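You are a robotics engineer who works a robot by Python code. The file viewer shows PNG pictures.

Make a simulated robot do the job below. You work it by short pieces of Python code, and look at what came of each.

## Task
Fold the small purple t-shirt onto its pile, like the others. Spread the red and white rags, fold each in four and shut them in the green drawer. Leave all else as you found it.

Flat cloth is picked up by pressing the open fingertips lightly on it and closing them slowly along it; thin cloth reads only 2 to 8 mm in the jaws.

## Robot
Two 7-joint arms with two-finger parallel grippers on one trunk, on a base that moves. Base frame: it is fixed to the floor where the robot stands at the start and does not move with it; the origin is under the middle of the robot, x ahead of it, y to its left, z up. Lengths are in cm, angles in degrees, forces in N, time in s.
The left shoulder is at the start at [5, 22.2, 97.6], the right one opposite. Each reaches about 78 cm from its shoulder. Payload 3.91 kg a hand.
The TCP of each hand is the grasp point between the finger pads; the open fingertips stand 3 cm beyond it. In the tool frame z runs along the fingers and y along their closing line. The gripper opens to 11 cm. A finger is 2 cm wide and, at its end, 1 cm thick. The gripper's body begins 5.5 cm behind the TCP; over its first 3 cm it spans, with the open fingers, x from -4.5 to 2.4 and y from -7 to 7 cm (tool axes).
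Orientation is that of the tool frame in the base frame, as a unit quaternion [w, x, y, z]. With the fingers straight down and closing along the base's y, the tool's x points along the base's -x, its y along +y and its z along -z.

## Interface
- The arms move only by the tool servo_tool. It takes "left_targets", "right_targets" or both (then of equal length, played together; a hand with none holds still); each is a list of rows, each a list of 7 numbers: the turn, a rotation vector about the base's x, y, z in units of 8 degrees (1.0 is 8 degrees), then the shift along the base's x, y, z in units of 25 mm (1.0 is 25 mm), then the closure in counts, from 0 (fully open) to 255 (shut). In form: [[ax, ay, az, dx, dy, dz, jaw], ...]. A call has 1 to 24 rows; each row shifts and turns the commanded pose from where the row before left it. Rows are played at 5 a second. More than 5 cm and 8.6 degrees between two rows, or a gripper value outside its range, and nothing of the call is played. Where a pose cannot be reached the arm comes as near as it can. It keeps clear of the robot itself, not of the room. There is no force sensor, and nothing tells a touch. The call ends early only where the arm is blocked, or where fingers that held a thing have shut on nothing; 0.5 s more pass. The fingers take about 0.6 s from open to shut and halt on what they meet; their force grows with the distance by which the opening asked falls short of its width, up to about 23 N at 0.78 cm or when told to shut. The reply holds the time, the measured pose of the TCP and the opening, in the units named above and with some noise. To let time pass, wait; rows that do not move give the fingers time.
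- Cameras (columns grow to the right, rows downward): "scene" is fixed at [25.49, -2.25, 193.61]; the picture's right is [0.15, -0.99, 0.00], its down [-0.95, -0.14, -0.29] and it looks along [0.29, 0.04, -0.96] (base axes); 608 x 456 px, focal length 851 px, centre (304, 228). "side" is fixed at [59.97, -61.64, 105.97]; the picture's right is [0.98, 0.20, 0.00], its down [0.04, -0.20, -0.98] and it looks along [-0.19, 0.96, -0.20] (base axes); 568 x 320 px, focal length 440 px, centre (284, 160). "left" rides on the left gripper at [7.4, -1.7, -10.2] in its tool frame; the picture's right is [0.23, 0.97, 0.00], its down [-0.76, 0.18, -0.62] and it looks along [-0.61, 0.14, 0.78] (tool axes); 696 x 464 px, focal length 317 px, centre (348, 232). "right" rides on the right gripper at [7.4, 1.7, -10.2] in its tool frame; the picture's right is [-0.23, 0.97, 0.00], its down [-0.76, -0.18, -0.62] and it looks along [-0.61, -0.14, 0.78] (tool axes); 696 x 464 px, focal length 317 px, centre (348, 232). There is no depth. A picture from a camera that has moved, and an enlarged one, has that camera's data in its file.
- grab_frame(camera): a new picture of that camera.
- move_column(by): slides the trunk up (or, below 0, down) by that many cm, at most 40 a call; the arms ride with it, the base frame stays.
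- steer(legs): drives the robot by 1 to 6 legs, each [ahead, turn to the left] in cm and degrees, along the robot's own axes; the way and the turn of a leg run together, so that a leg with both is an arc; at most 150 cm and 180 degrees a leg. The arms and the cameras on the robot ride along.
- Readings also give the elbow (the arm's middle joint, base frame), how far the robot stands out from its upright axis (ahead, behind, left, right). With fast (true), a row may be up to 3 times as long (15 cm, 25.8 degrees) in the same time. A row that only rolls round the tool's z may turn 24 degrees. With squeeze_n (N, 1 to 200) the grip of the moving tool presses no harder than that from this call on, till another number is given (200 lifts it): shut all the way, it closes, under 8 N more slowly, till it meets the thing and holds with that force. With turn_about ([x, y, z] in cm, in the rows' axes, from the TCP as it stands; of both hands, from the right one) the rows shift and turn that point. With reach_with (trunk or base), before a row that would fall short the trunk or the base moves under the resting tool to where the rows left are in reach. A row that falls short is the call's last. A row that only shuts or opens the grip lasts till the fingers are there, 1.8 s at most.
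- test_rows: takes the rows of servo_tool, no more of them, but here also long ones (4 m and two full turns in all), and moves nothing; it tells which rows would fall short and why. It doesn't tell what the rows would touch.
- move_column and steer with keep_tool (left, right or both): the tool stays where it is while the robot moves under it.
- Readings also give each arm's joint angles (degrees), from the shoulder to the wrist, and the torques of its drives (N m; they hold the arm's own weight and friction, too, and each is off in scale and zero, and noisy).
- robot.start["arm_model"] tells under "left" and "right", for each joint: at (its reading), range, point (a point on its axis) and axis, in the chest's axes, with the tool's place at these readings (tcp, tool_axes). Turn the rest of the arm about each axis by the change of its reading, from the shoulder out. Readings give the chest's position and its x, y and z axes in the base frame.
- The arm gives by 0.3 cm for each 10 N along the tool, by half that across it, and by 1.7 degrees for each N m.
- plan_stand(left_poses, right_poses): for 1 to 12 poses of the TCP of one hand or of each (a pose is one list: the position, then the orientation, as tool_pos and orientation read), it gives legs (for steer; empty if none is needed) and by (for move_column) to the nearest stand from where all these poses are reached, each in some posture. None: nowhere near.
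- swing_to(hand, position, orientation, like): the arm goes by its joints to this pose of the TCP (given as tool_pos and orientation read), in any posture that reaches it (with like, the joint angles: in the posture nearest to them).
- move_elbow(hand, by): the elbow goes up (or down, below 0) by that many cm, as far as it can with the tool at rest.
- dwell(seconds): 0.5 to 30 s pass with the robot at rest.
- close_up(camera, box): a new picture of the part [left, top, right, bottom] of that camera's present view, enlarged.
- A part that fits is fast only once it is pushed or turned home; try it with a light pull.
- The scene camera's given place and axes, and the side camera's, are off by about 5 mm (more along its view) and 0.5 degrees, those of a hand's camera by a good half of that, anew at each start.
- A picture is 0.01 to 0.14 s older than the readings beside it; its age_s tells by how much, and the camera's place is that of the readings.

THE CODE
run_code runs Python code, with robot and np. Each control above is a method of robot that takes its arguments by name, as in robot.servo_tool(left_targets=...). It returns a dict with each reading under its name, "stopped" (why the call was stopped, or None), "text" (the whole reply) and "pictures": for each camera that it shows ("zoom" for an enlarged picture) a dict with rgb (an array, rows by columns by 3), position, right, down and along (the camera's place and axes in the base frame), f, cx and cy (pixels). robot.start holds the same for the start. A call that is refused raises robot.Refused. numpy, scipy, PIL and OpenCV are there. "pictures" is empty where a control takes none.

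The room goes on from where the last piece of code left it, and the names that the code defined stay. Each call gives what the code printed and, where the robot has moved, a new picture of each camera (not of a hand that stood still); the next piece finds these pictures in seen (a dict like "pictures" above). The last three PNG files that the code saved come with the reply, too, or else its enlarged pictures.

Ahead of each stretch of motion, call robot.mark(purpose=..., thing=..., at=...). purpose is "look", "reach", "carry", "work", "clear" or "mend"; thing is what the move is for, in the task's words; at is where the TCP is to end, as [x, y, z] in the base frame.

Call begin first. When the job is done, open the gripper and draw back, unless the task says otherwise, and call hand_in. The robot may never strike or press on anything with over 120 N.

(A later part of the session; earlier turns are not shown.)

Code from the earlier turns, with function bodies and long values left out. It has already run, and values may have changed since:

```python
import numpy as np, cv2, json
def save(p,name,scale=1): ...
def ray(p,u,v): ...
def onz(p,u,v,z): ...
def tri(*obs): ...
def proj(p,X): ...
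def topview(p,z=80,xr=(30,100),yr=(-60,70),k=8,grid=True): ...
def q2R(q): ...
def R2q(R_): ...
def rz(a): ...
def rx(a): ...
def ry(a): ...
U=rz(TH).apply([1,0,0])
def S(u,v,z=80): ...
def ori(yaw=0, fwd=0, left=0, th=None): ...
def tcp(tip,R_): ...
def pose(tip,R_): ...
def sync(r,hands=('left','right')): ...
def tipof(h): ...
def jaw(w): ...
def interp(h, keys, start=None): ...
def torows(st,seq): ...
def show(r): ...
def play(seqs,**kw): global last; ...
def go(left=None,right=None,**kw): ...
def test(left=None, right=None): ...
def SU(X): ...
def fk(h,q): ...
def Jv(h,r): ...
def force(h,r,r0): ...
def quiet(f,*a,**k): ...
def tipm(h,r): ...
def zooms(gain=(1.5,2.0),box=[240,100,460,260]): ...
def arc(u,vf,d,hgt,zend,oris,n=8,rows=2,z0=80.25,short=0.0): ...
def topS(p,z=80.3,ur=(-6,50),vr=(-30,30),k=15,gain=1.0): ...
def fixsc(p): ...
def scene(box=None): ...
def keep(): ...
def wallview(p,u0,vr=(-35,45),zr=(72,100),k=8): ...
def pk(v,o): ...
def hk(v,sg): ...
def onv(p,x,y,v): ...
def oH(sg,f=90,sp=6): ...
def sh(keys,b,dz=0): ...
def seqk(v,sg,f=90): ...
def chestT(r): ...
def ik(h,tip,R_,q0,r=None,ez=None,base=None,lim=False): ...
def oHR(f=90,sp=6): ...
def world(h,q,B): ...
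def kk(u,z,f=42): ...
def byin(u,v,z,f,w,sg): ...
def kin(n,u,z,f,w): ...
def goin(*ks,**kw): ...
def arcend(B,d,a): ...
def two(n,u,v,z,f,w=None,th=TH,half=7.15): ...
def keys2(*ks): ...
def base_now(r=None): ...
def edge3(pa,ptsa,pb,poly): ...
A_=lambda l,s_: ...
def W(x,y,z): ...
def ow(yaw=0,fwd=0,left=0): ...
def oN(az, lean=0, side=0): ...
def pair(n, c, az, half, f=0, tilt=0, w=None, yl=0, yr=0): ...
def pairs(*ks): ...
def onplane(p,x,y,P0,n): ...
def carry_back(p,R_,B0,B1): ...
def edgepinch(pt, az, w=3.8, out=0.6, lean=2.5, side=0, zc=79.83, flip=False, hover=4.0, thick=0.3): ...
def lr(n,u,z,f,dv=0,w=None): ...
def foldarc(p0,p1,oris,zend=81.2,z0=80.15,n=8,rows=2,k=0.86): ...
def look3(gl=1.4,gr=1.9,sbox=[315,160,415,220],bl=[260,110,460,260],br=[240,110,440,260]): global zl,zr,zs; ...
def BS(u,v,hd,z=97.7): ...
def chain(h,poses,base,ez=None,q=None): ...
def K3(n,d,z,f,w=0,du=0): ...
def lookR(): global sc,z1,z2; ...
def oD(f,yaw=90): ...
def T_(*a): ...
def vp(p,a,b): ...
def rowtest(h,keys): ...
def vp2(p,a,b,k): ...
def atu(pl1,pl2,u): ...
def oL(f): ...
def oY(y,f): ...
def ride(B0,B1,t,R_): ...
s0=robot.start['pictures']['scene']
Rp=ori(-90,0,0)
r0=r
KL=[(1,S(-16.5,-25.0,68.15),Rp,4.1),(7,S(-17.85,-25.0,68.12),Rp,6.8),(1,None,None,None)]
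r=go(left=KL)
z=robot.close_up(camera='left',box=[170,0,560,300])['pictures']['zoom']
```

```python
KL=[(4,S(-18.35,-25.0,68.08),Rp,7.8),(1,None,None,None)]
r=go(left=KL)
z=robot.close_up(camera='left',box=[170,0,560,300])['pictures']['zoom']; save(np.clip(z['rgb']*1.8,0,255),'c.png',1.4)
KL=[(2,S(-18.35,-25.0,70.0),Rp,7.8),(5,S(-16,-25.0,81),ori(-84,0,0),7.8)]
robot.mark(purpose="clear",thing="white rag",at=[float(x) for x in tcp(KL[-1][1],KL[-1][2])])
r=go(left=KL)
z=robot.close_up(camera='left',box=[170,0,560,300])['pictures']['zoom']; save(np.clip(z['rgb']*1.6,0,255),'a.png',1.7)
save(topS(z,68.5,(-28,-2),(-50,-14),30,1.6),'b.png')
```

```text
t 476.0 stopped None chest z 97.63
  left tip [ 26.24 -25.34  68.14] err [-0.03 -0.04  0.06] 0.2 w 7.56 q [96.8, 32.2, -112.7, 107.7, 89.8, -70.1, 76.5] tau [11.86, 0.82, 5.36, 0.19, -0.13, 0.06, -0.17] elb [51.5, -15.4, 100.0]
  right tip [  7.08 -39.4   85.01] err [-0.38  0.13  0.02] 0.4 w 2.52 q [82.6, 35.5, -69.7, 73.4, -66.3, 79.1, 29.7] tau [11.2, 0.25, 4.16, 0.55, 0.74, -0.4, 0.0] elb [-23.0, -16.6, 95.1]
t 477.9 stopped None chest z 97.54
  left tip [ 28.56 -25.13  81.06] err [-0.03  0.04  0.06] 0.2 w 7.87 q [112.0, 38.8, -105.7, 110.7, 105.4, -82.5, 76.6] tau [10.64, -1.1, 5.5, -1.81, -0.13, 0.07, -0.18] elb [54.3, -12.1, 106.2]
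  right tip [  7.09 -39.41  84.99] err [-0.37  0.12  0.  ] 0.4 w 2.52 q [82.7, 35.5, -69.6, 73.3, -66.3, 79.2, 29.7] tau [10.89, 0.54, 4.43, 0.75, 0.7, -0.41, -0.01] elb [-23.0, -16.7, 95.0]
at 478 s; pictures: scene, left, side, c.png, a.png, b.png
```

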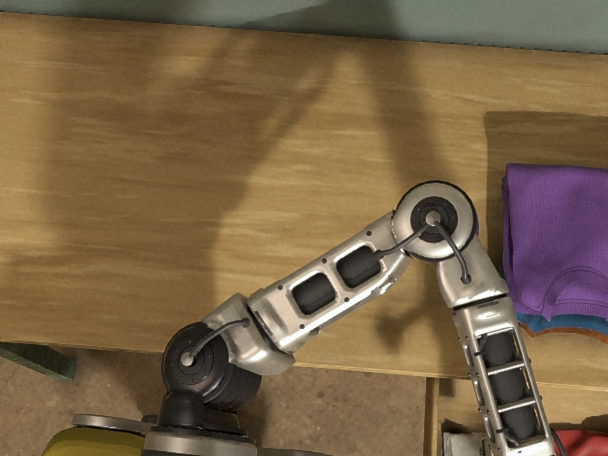

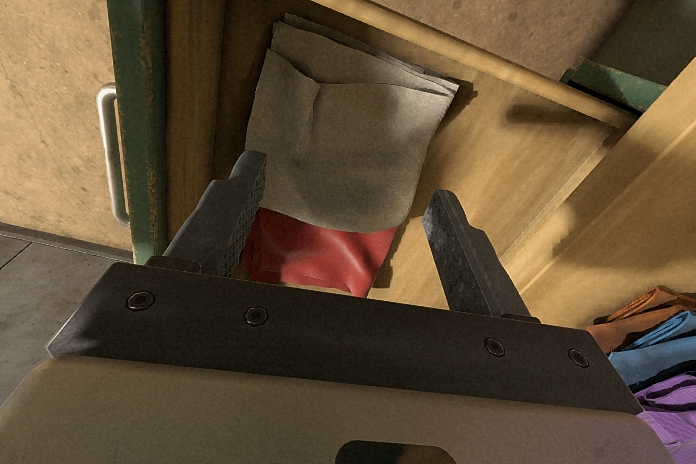

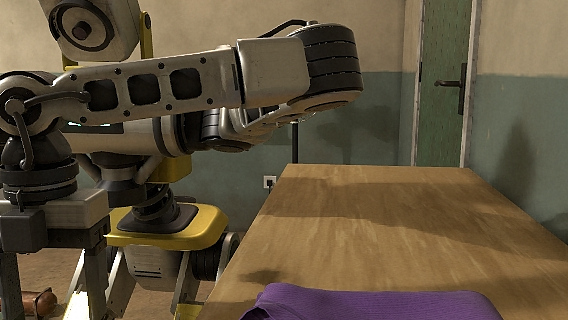

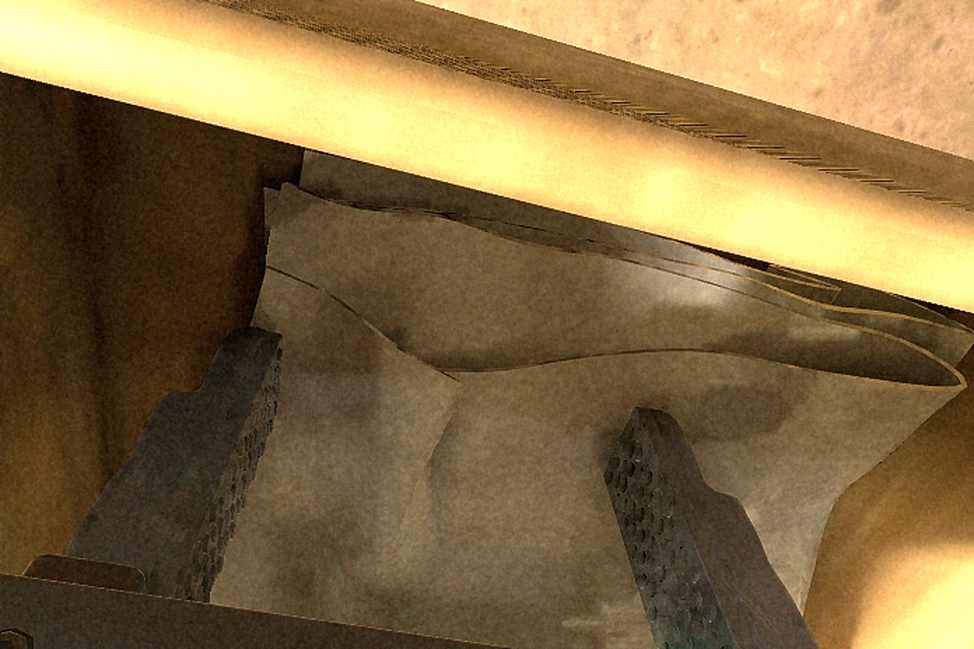

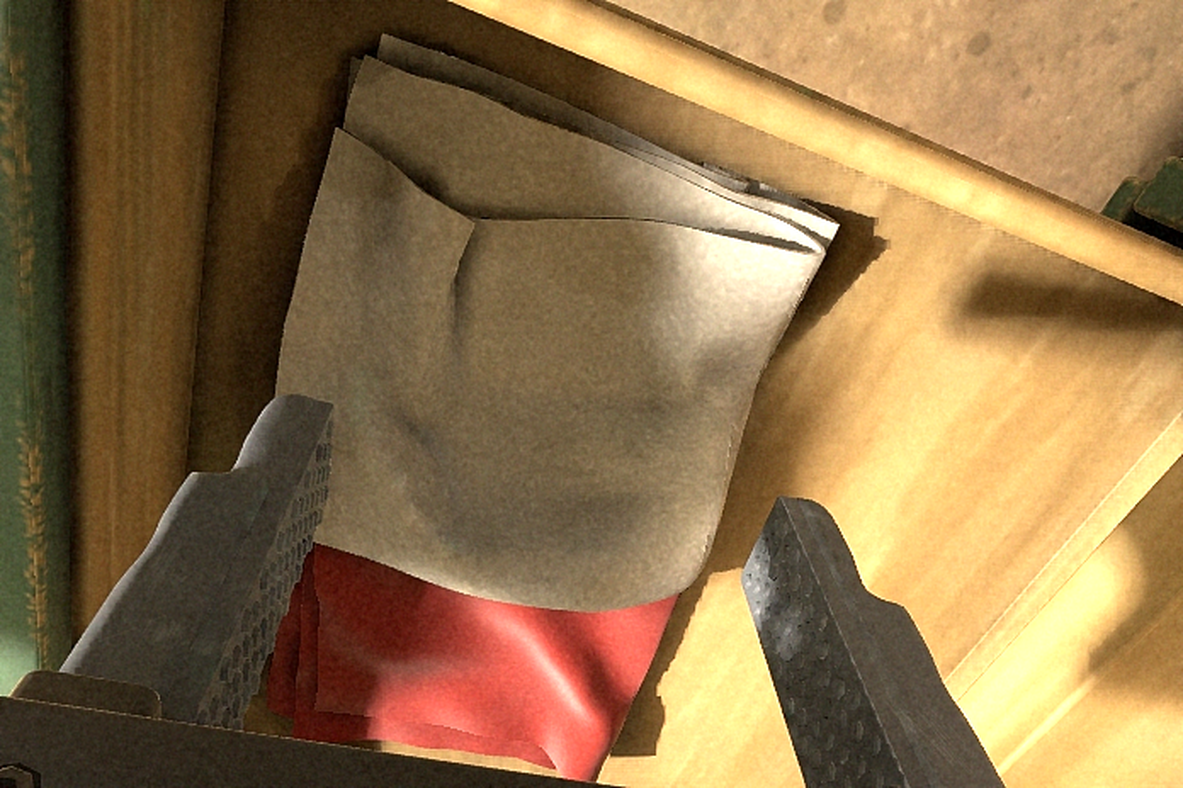

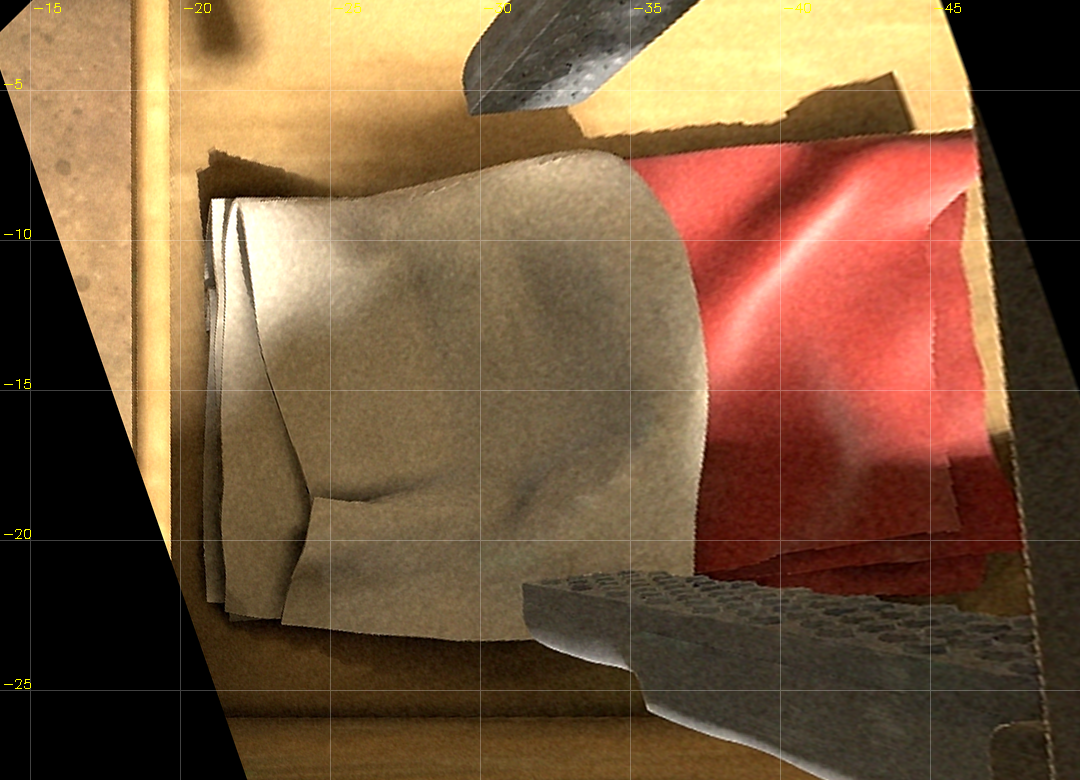

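```python
pl=seen['left']
for px in [(104,110),(110,160),(117,205),(108,90),(125,222)]:
    print(px,np.round(SU(onz(pl,px[0],px[1],71.6)),2))
Rd=oD(50); Gh=S(-31.3,-34.3,70.55); G=S(-4.0,-34.3,70.55)
zt=Rd.apply([0,0,1])
KR=[(7,Gh-4.5*zt,Rd,2.5)]
KL=[(7,S(-1,-9,91),ori(-84,0,0),11)]
print(rowtest('left',KL),rowtest('right',KR))
chain('left',[('L',KL[0][1],KL[0][2])],base_now())
chain('right',[('pre',KR[0][1],Rd),('open',Gh,Rd),('mid',Gh+U*14,Rd),('shut',G,Rd),('back',G-7*zt,Rd)],base_now())
print(np.round(SU(KR[0][1]),1))
```

```text
(104, 110) [-32.48 -30.25  71.6 ]
(110, 160) [-32.52 -34.3   71.6 ]
(117, 205) [-32.43 -38.71  71.6 ]
(108, 90) [-32.05 -28.7   71.6 ]
(125, 222) [-31.94 -40.47  71.6 ]
every row is in reach every row is in reach
   left L [ 131.   80.  -91.  138.  125. -110.   72.] 0.0 [ 23.   4. 102.]
   right pre [ 66.  38. -71.  82. -66.  62.  28.] 0.0 [-68. -11.  88.]
   right open [ 64.  33. -73.  80. -69.  58.  28.] 0.0 [-66. -12.  87.]
   right mid [ 67.  13. -78.  71. -77.  50.  40.] 0.0 [-56. -15.  86.]
   right shut [ 69. -13. -79.  44. -78.  49.  38.] 0.0 [-43. -16.  88.]
   right back [ 73.   0. -78.  62. -79.  51.  46.] 0.0 [-49. -18.  89.]
[-34.8 -34.3  73.4]
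at 478 s; pictures: scene, side
```

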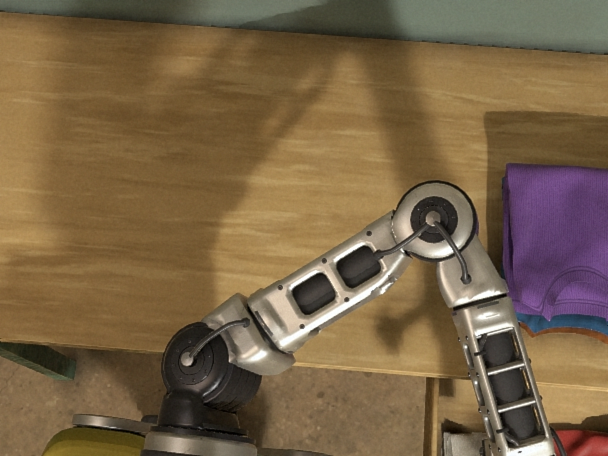

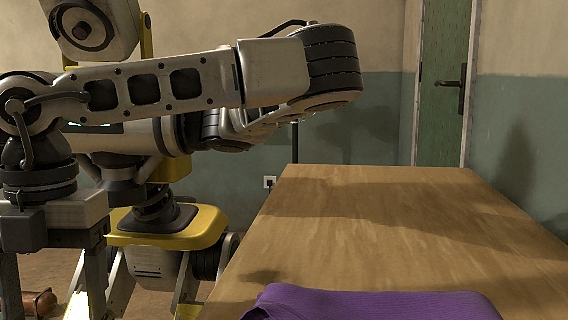

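```python
Gh=S(-31.15,-34.3,70.55)
KR=[(7,Gh-4.5*zt,Rd,2.5)]
KL=[(7,S(-3,-13,90),ori(-84,0,0),11)]
robot.mark(purpose="reach",thing="green drawer",at=[float(x) for x in tcp(Gh,Rd)])
r=go(left=KL,right=KR)
z=robot.close_up(camera='right',box=[200,40,520,300])['pictures']['zoom']
im=np.clip(z['rgb']*1.7,0,255).astype(np.uint8).copy()
for v_ in (-30,-34.3,-38):
    q_=proj(z,S(-32.65,v_,71.6)); cv2.circle(im,(int(q_[0]),int(q_[1])),4,(255,0,0),-1)
save(im,'a.png',1.5)
```

```text
t 479.7 stopped None chest z 97.54
  left tip [ 40.82 -12.37  90.1 ] err [-0.   0.   0.1] 0.2 w 10.97 q [128.2, 72.2, -96.1, 132.7, 119.6, -104.0, 71.4] tau [5.48, -3.92, 3.82, -2.56, -0.15, 0.02, -0.12] elb [64.5, 2.3, 104.2]
  right tip [ 10.25 -35.53  73.43] err [-0.38  0.11 -0.01] 0.7 w 2.52 q [65.0, 39.1, -70.5, 83.3, -67.1, 61.3, 28.2] tau [10.52, 0.38, 4.42, 1.17, 0.76, -0.3, 0.01] elb [-24.6, -13.8, 87.9]
at 480 s; pictures: scene, right, left, side, a.png
```

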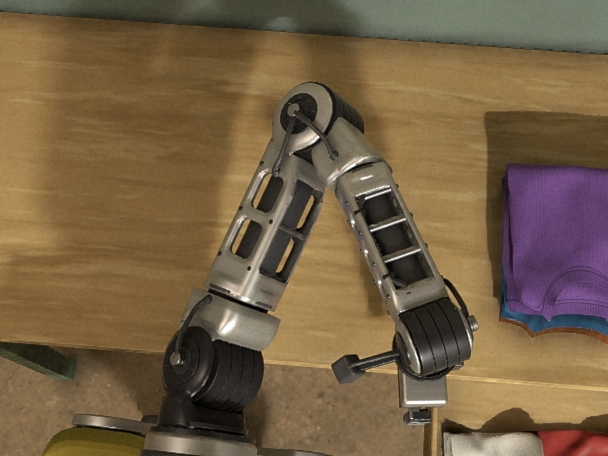

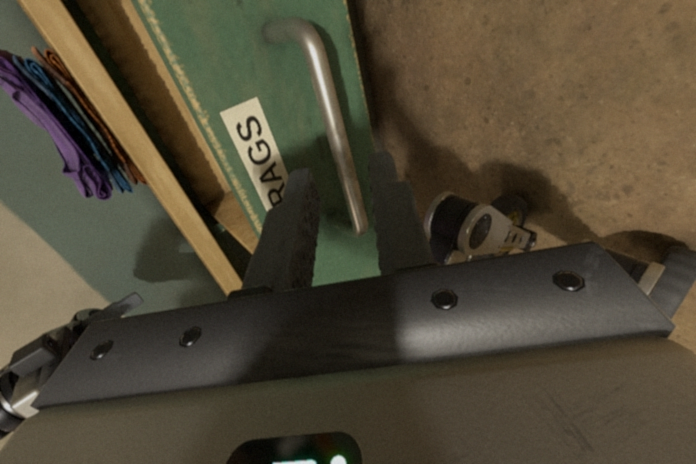

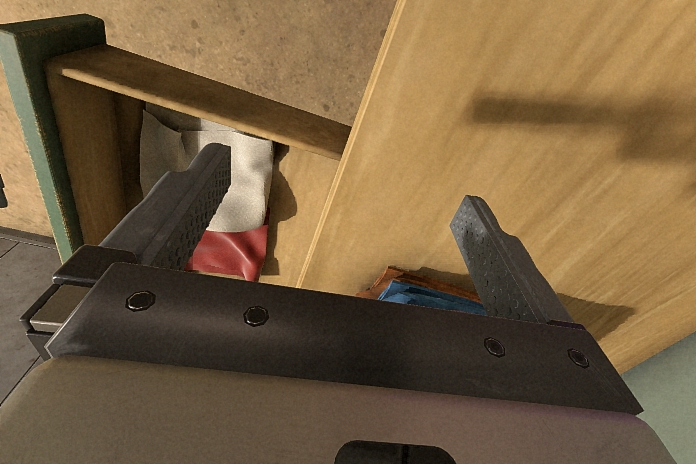

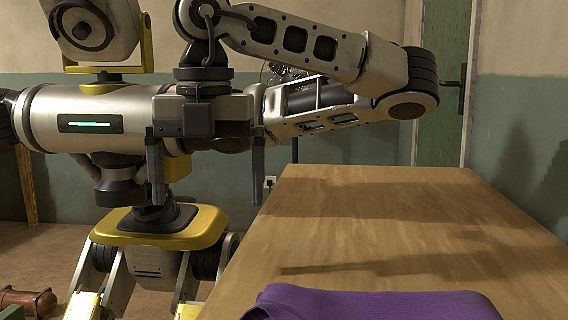

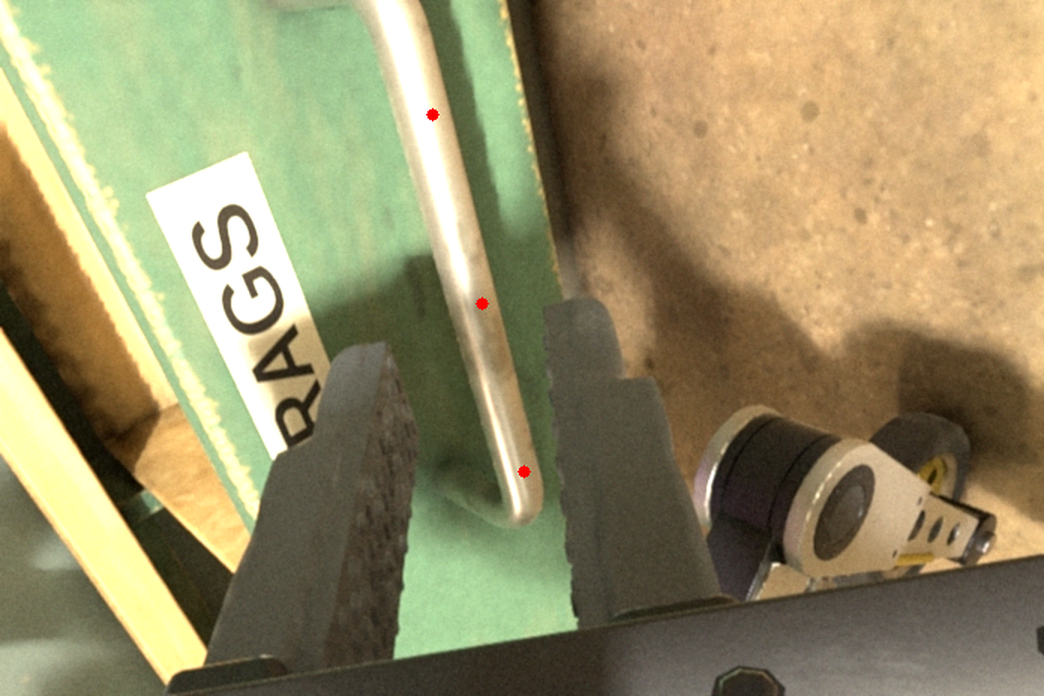

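```python
r=go(right=[(4,Gh,Rd,2.5),(3,None,None,0)])
r0=r
assert 0.8<r['right_grip_width']<1.2
KR=[(16,S(-5.0,-34.3,70.55),Rd,0)]
print(rowtest('right',KR))
robot.mark(purpose="work",thing="green drawer",at=[float(x) for x in tcp(S(-4.0,-34.3,70.55),Rd)])
r=go(right=KR)
print(force('right',r,r0))
pl=robot.grab_frame(camera='left')['pictures']['left']; save(np.clip(pl['rgb']*1.4,0,255),'a.png',1.5)
z=robot.close_up(camera='scene',box=[420,340,608,456])['pictures']['zoom']; save(np.clip(z['rgb']*1.4,0,255),'c.png',1.6)
```

```text
t 482.4 stopped None chest z 97.54
  left tip [ 40.84 -12.35  90.08] err [0.01 0.01 0.08] 0.2 w 10.97 q [128.2, 72.1, -96.1, 132.6, 119.5, -104.0, 71.4] tau [6.37, -3.63, 4.35, -2.08, -0.16, 0.12, -0.21] elb [64.4, 2.2, 104.2]
  right tip [ 13.81 -35.29  70.76] err [-0.26  0.11  0.21] 0.4 w 0.98 q [63.2, 33.8, -72.4, 80.7, -69.8, 57.7, 28.4] tau [9.55, 1.58, 3.66, 0.51, 0.1, -0.19, 0.09] elb [-22.2, -14.7, 86.5]
every row is in reach
t 486.0 stopped None chest z 97.54
  left tip [ 40.8  -12.34  90.11] err [-0.03  0.02  0.11] 0.2 w 10.97 q [128.2, 72.1, -96.1, 132.6, 119.5, -104.0, 71.4] tau [5.86, -2.76, 4.36, -1.92, -0.13, 0.1, -0.2] elb [64.4, 2.2, 104.2]
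  right tip [ 39.39 -33.62  70.75] err [-0.77  0.13  0.21] 0.3 w 0.98 q [68.8, -8.4, -79.1, 49.9, -79.1, 48.7, 40.0] tau [10.26, -3.52, 3.12, 1.4, 0.27, -1.44, 0.13] elb [-0.9, -18.2, 87.4]
[-12.22989948   2.56122303   2.87985979]
at 486 s; pictures: scene, right, side, a.png, c.png
```

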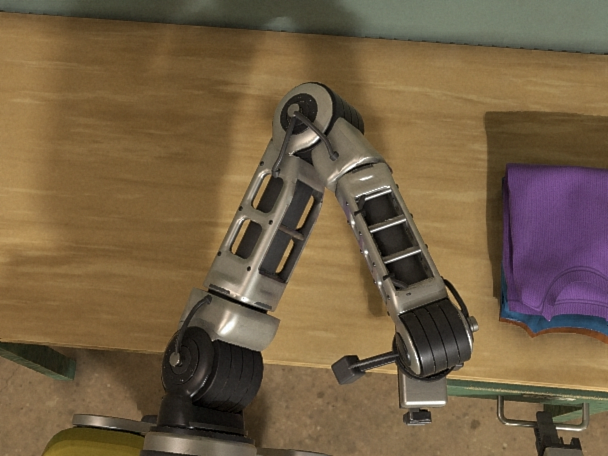

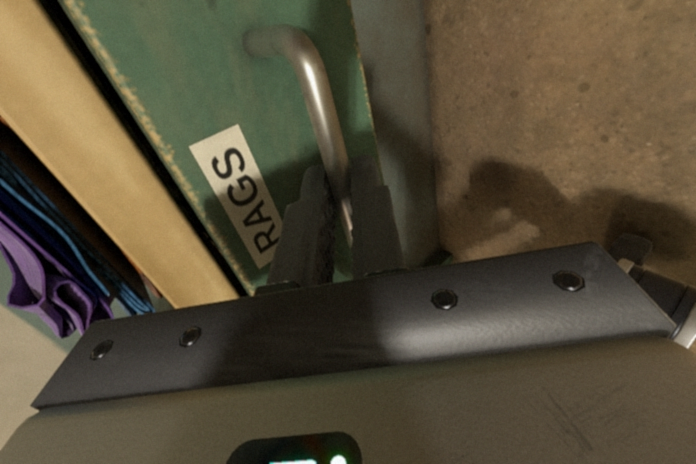

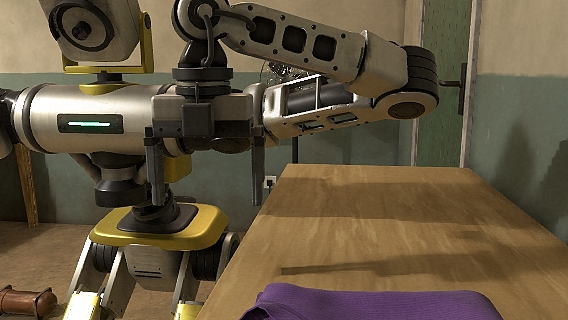

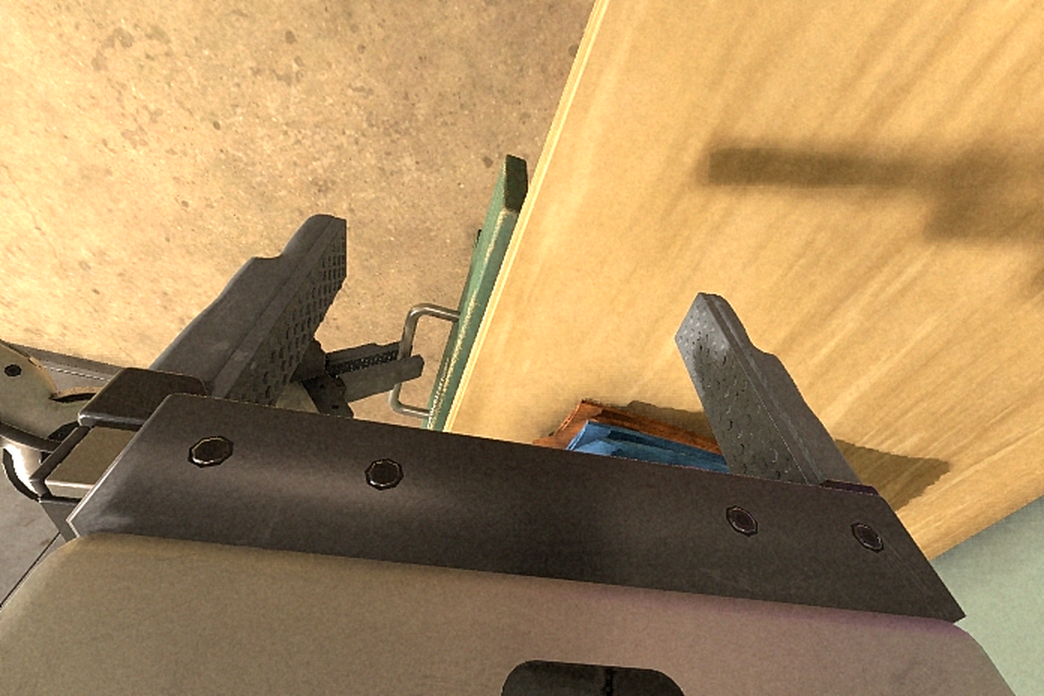

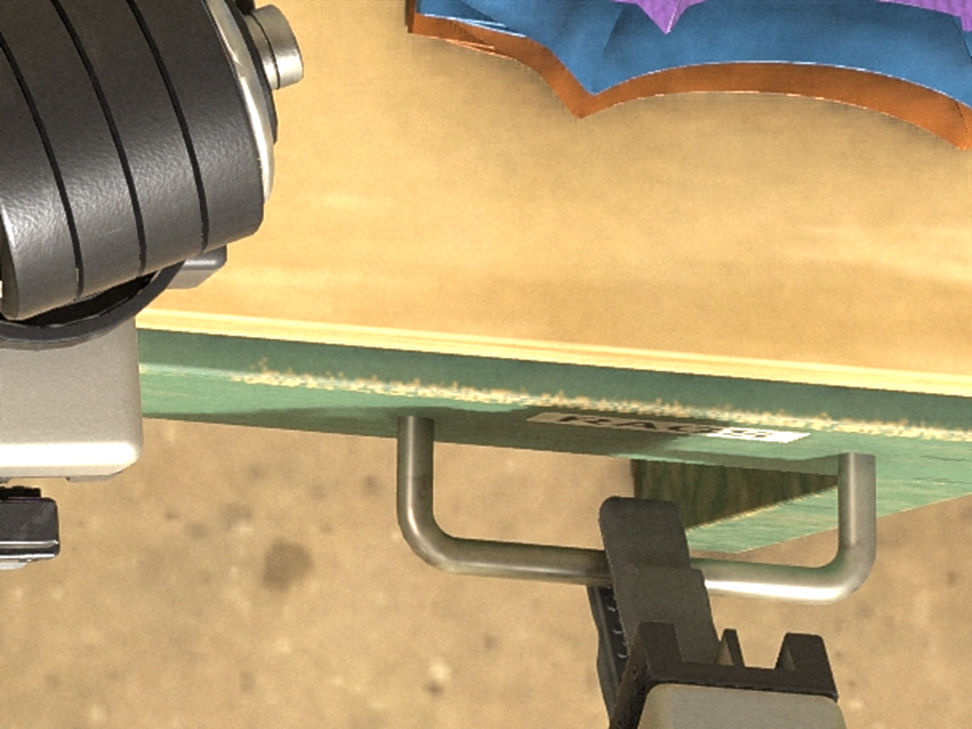

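```python
r=go(right=[(4,S(-3.15,-34.3,70.55),Rd,0),(1,None,None,None)])
print(force('right',r,r0), np.round(SU(tipm('right',r)),2))
sc=robot.grab_frame(camera='scene')['pictures']['scene']
a=s0['rgb'][370:440,460:608]; b=sc['rgb'][370:440,460:608]
save(np.clip(np.vstack([a,b])*1.4,0,255),'c.png',6)
def prof(im):
    g=im[395:440,510:526].astype(float).mean((1,2)); return g.round(0).astype(int).tolist()
print(prof(s0['rgb'])); print(prof(sc['rgb']))
```

```text
t 487.1 stopped None chest z 97.54
  left tip [ 40.75 -12.33  90.12] err [-0.08  0.03  0.12] 0.2 w 10.97 q [128.2, 72.1, -96.1, 132.6, 119.5, -104.0, 71.4] tau [6.35, -4.0, 4.25, -2.23, -0.13, 0.07, -0.16] elb [64.4, 2.2, 104.2]
  right tip [ 40.9  -33.6   70.63] err [-1.1   0.03  0.1 ] 0.6 w 0.98 q [69.2, -12.3, -79.0, 44.7, -78.9, 48.8, 38.6] tau [10.63, -6.18, 3.53, 2.96, 1.05, -2.31, 0.23] elb [1.1, -17.7, 87.7]
[-18.53135762   2.91771287   2.03225934] [ -4.26 -34.2   70.63]
[116, 115, 115, 115, 116, 117, 119, 119, 119, 120, 119, 118, 118, 119, 93, 71, 100, 123, 196, 248, 196, 126, 116, 119, 117, 112, 109, 108, 104, 88, 88, 112, 129, 128, 128, 124, 121, 114, 109, 91, 65, 58, 59, 60, 58]
[114, 114, 115, 114, 114, 115, 116, 118, 117, 118, 118, 117, 116, 118, 83, 42, 68, 72, 88, 139, 96, 95, 115, 114, 113, 112, 113, 114, 114, 113, 112, 112, 113, 112, 114, 114, 113, 113, 114, 115, 114, 114, 115, 114, 111]
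at 487 s; pictures: scene, right, side, c.png
```

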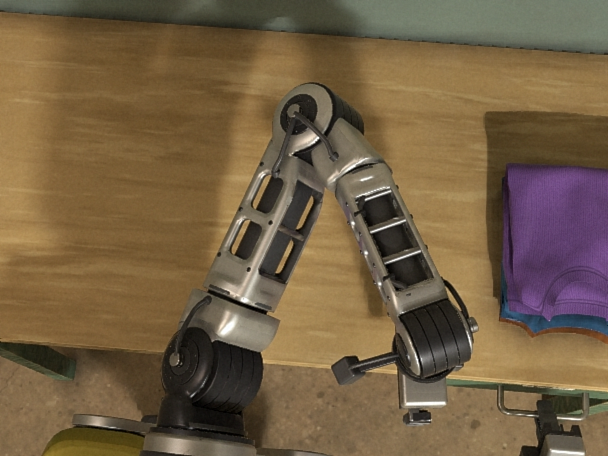

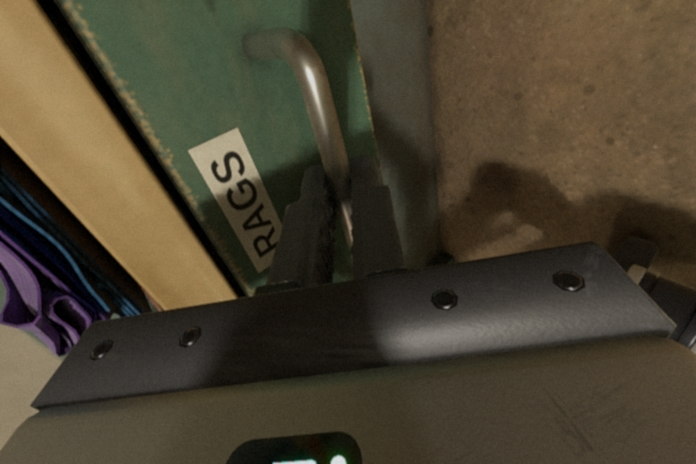

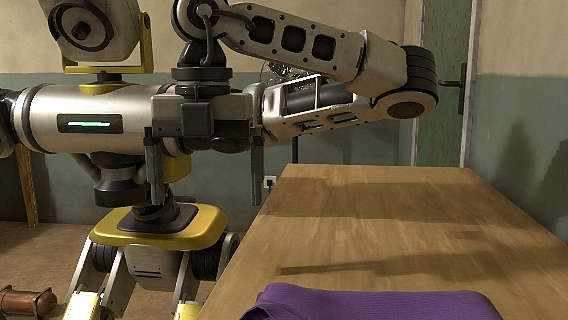

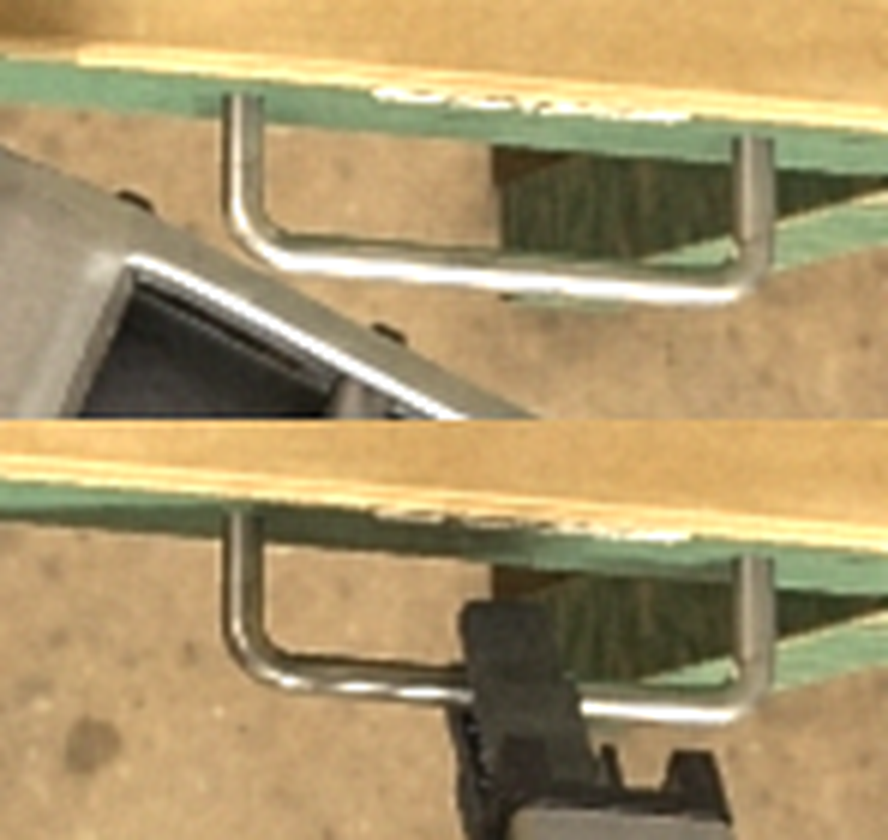

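```python
Gc=S(-3.9,-34.3,70.6)
KR=[(3,Gc,Rd,2.6),(1,None,None,None),(4,Gc-5.5*zt,Rd,2.6),(7,S(-22,-36,84),ori(90,45,0),11)]
print(rowtest('right',KR))
robot.mark(purpose="clear",thing="green drawer",at=[float(x) for x in tcp(KR[-1][1],KR[-1][2])])
r=go(right=KR)
sc=robot.grab_frame(camera='scene')['pictures']['scene']
a=s0['rgb'][150:440,460:608]; b=sc['rgb'][150:440,460:608]
save(np.clip(np.hstack([a,b])*1.3,0,255),'c.png',3.4)
print(prof(s0['rgb'])); print(prof(sc['rgb']))
z=robot.close_up(camera='right',box=[0,0,420,300])['pictures']['zoom']; save(np.clip(z['rgb']*1.5,0,255),'a.png',1.6)
```

```text
every row is in reach
t 490.6 stopped None chest z 97.54
  left tip [ 40.85 -12.37  90.07] err [ 0.02 -0.01  0.07] 0.2 w 10.97 q [128.2, 72.1, -96.1, 132.6, 119.5, -104.0, 71.4] tau [6.0, -3.9, 4.5, -2.56, -0.08, 0.11, -0.24] elb [64.4, 2.2, 104.2]
  right tip [ 22.82 -36.4   84.01] err [-0.48  0.12  0.02] 0.3 w 10.97 q [82.3, 19.1, -73.7, 75.7, -72.8, 65.6, 49.3] tau [11.84, 0.07, 4.39, 0.79, 0.45, -0.64, 0.02] elb [-15.1, -19.8, 94.3]
[116, 115, 115, 115, 116, 117, 119, 119, 119, 120, 119, 118, 118, 119, 93, 71, 100, 123, 196, 248, 196, 126, 116, 119, 117, 112, 109, 108, 104, 88, 88, 112, 129, 128, 128, 124, 121, 114, 109, 91, 65, 58, 59, 60, 58]
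[115, 114, 115, 114, 115, 116, 116, 117, 117, 118, 118, 116, 116, 118, 83, 43, 72, 82, 113, 178, 137, 99, 112, 114, 113, 114, 115, 114, 114, 113, 112, 111, 114, 115, 115, 114, 114, 115, 115, 115, 114, 115, 116, 113, 112]
at 491 s; pictures: scene, right, side, c.png, a.png
```

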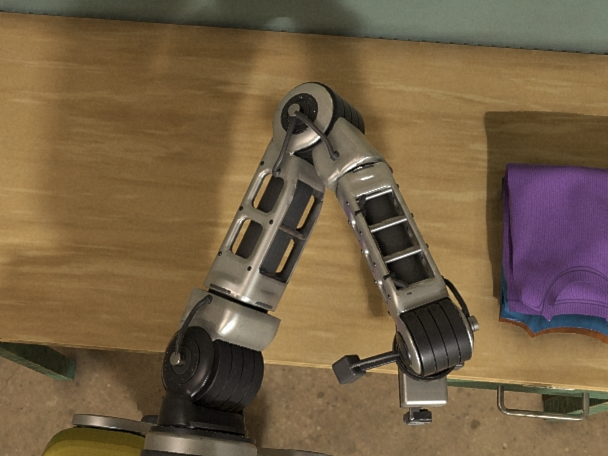

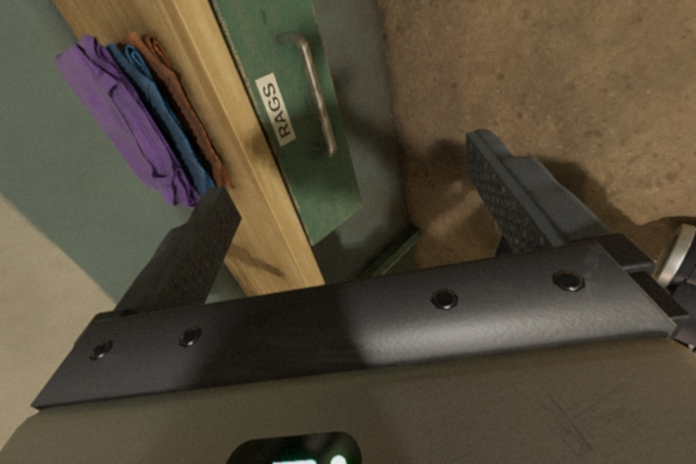

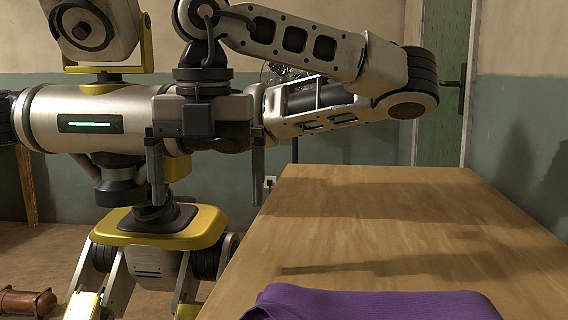

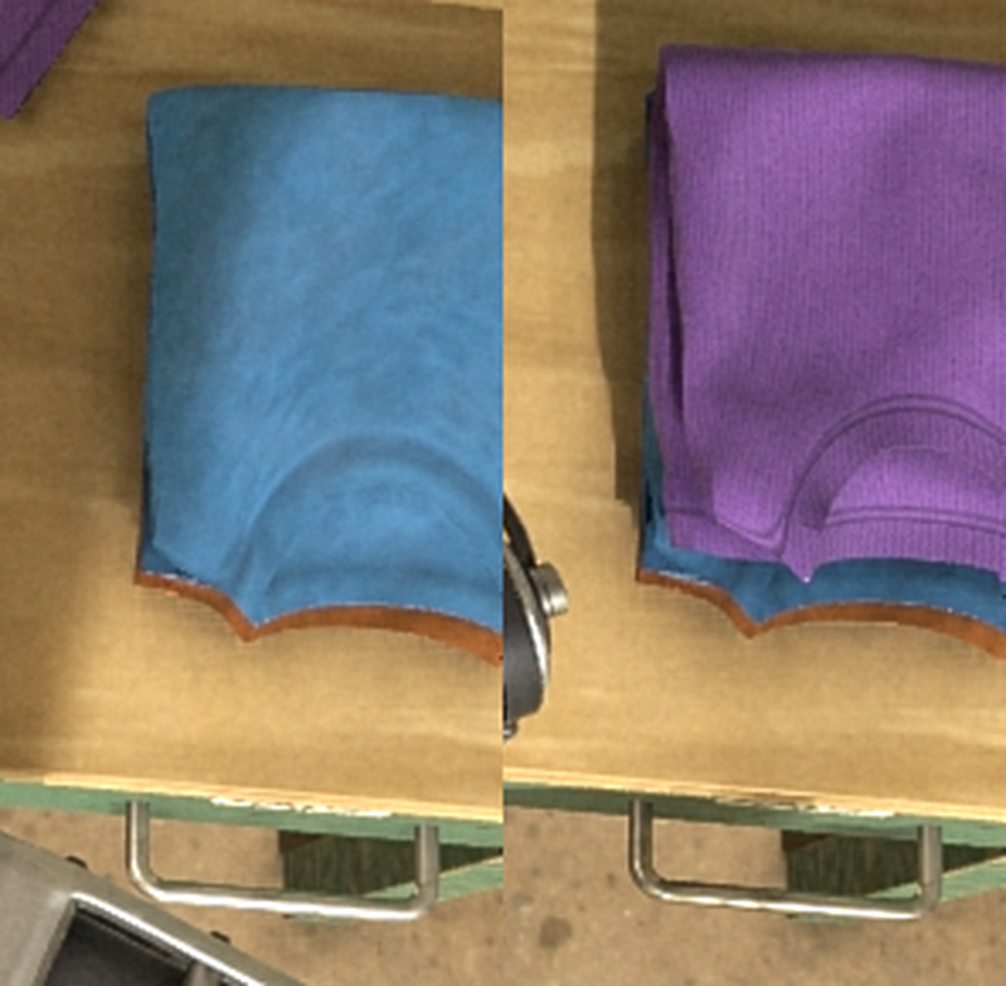

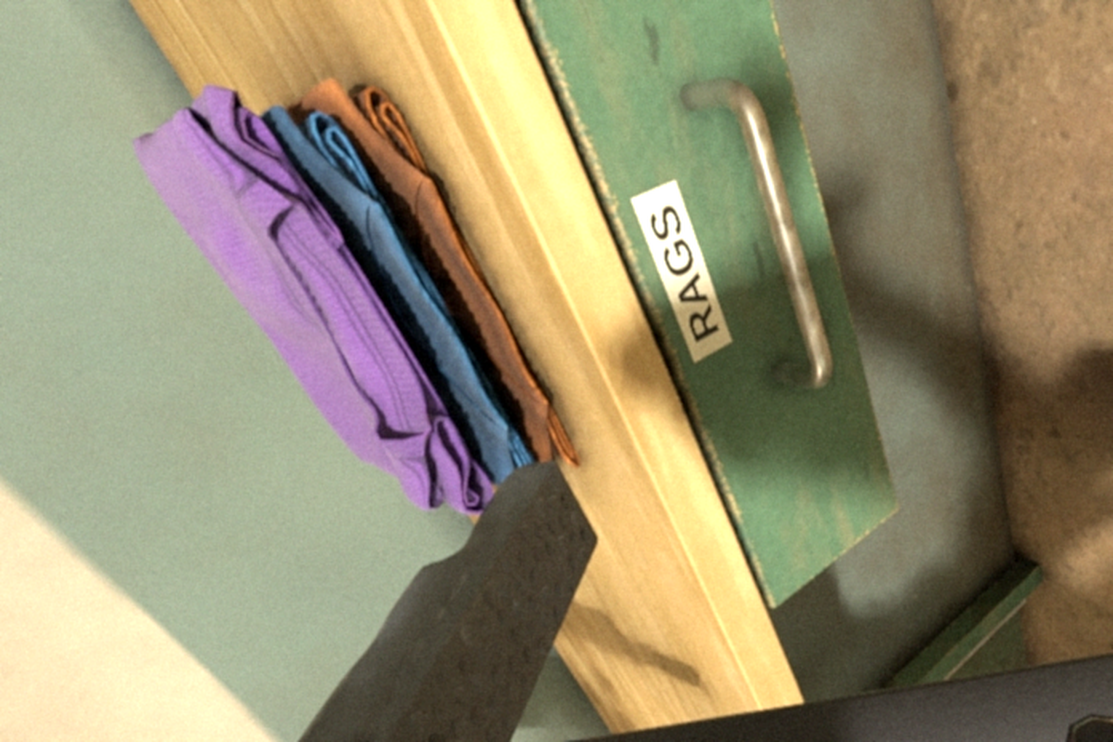

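Request:
hand_in()

```text
Handed in.
```

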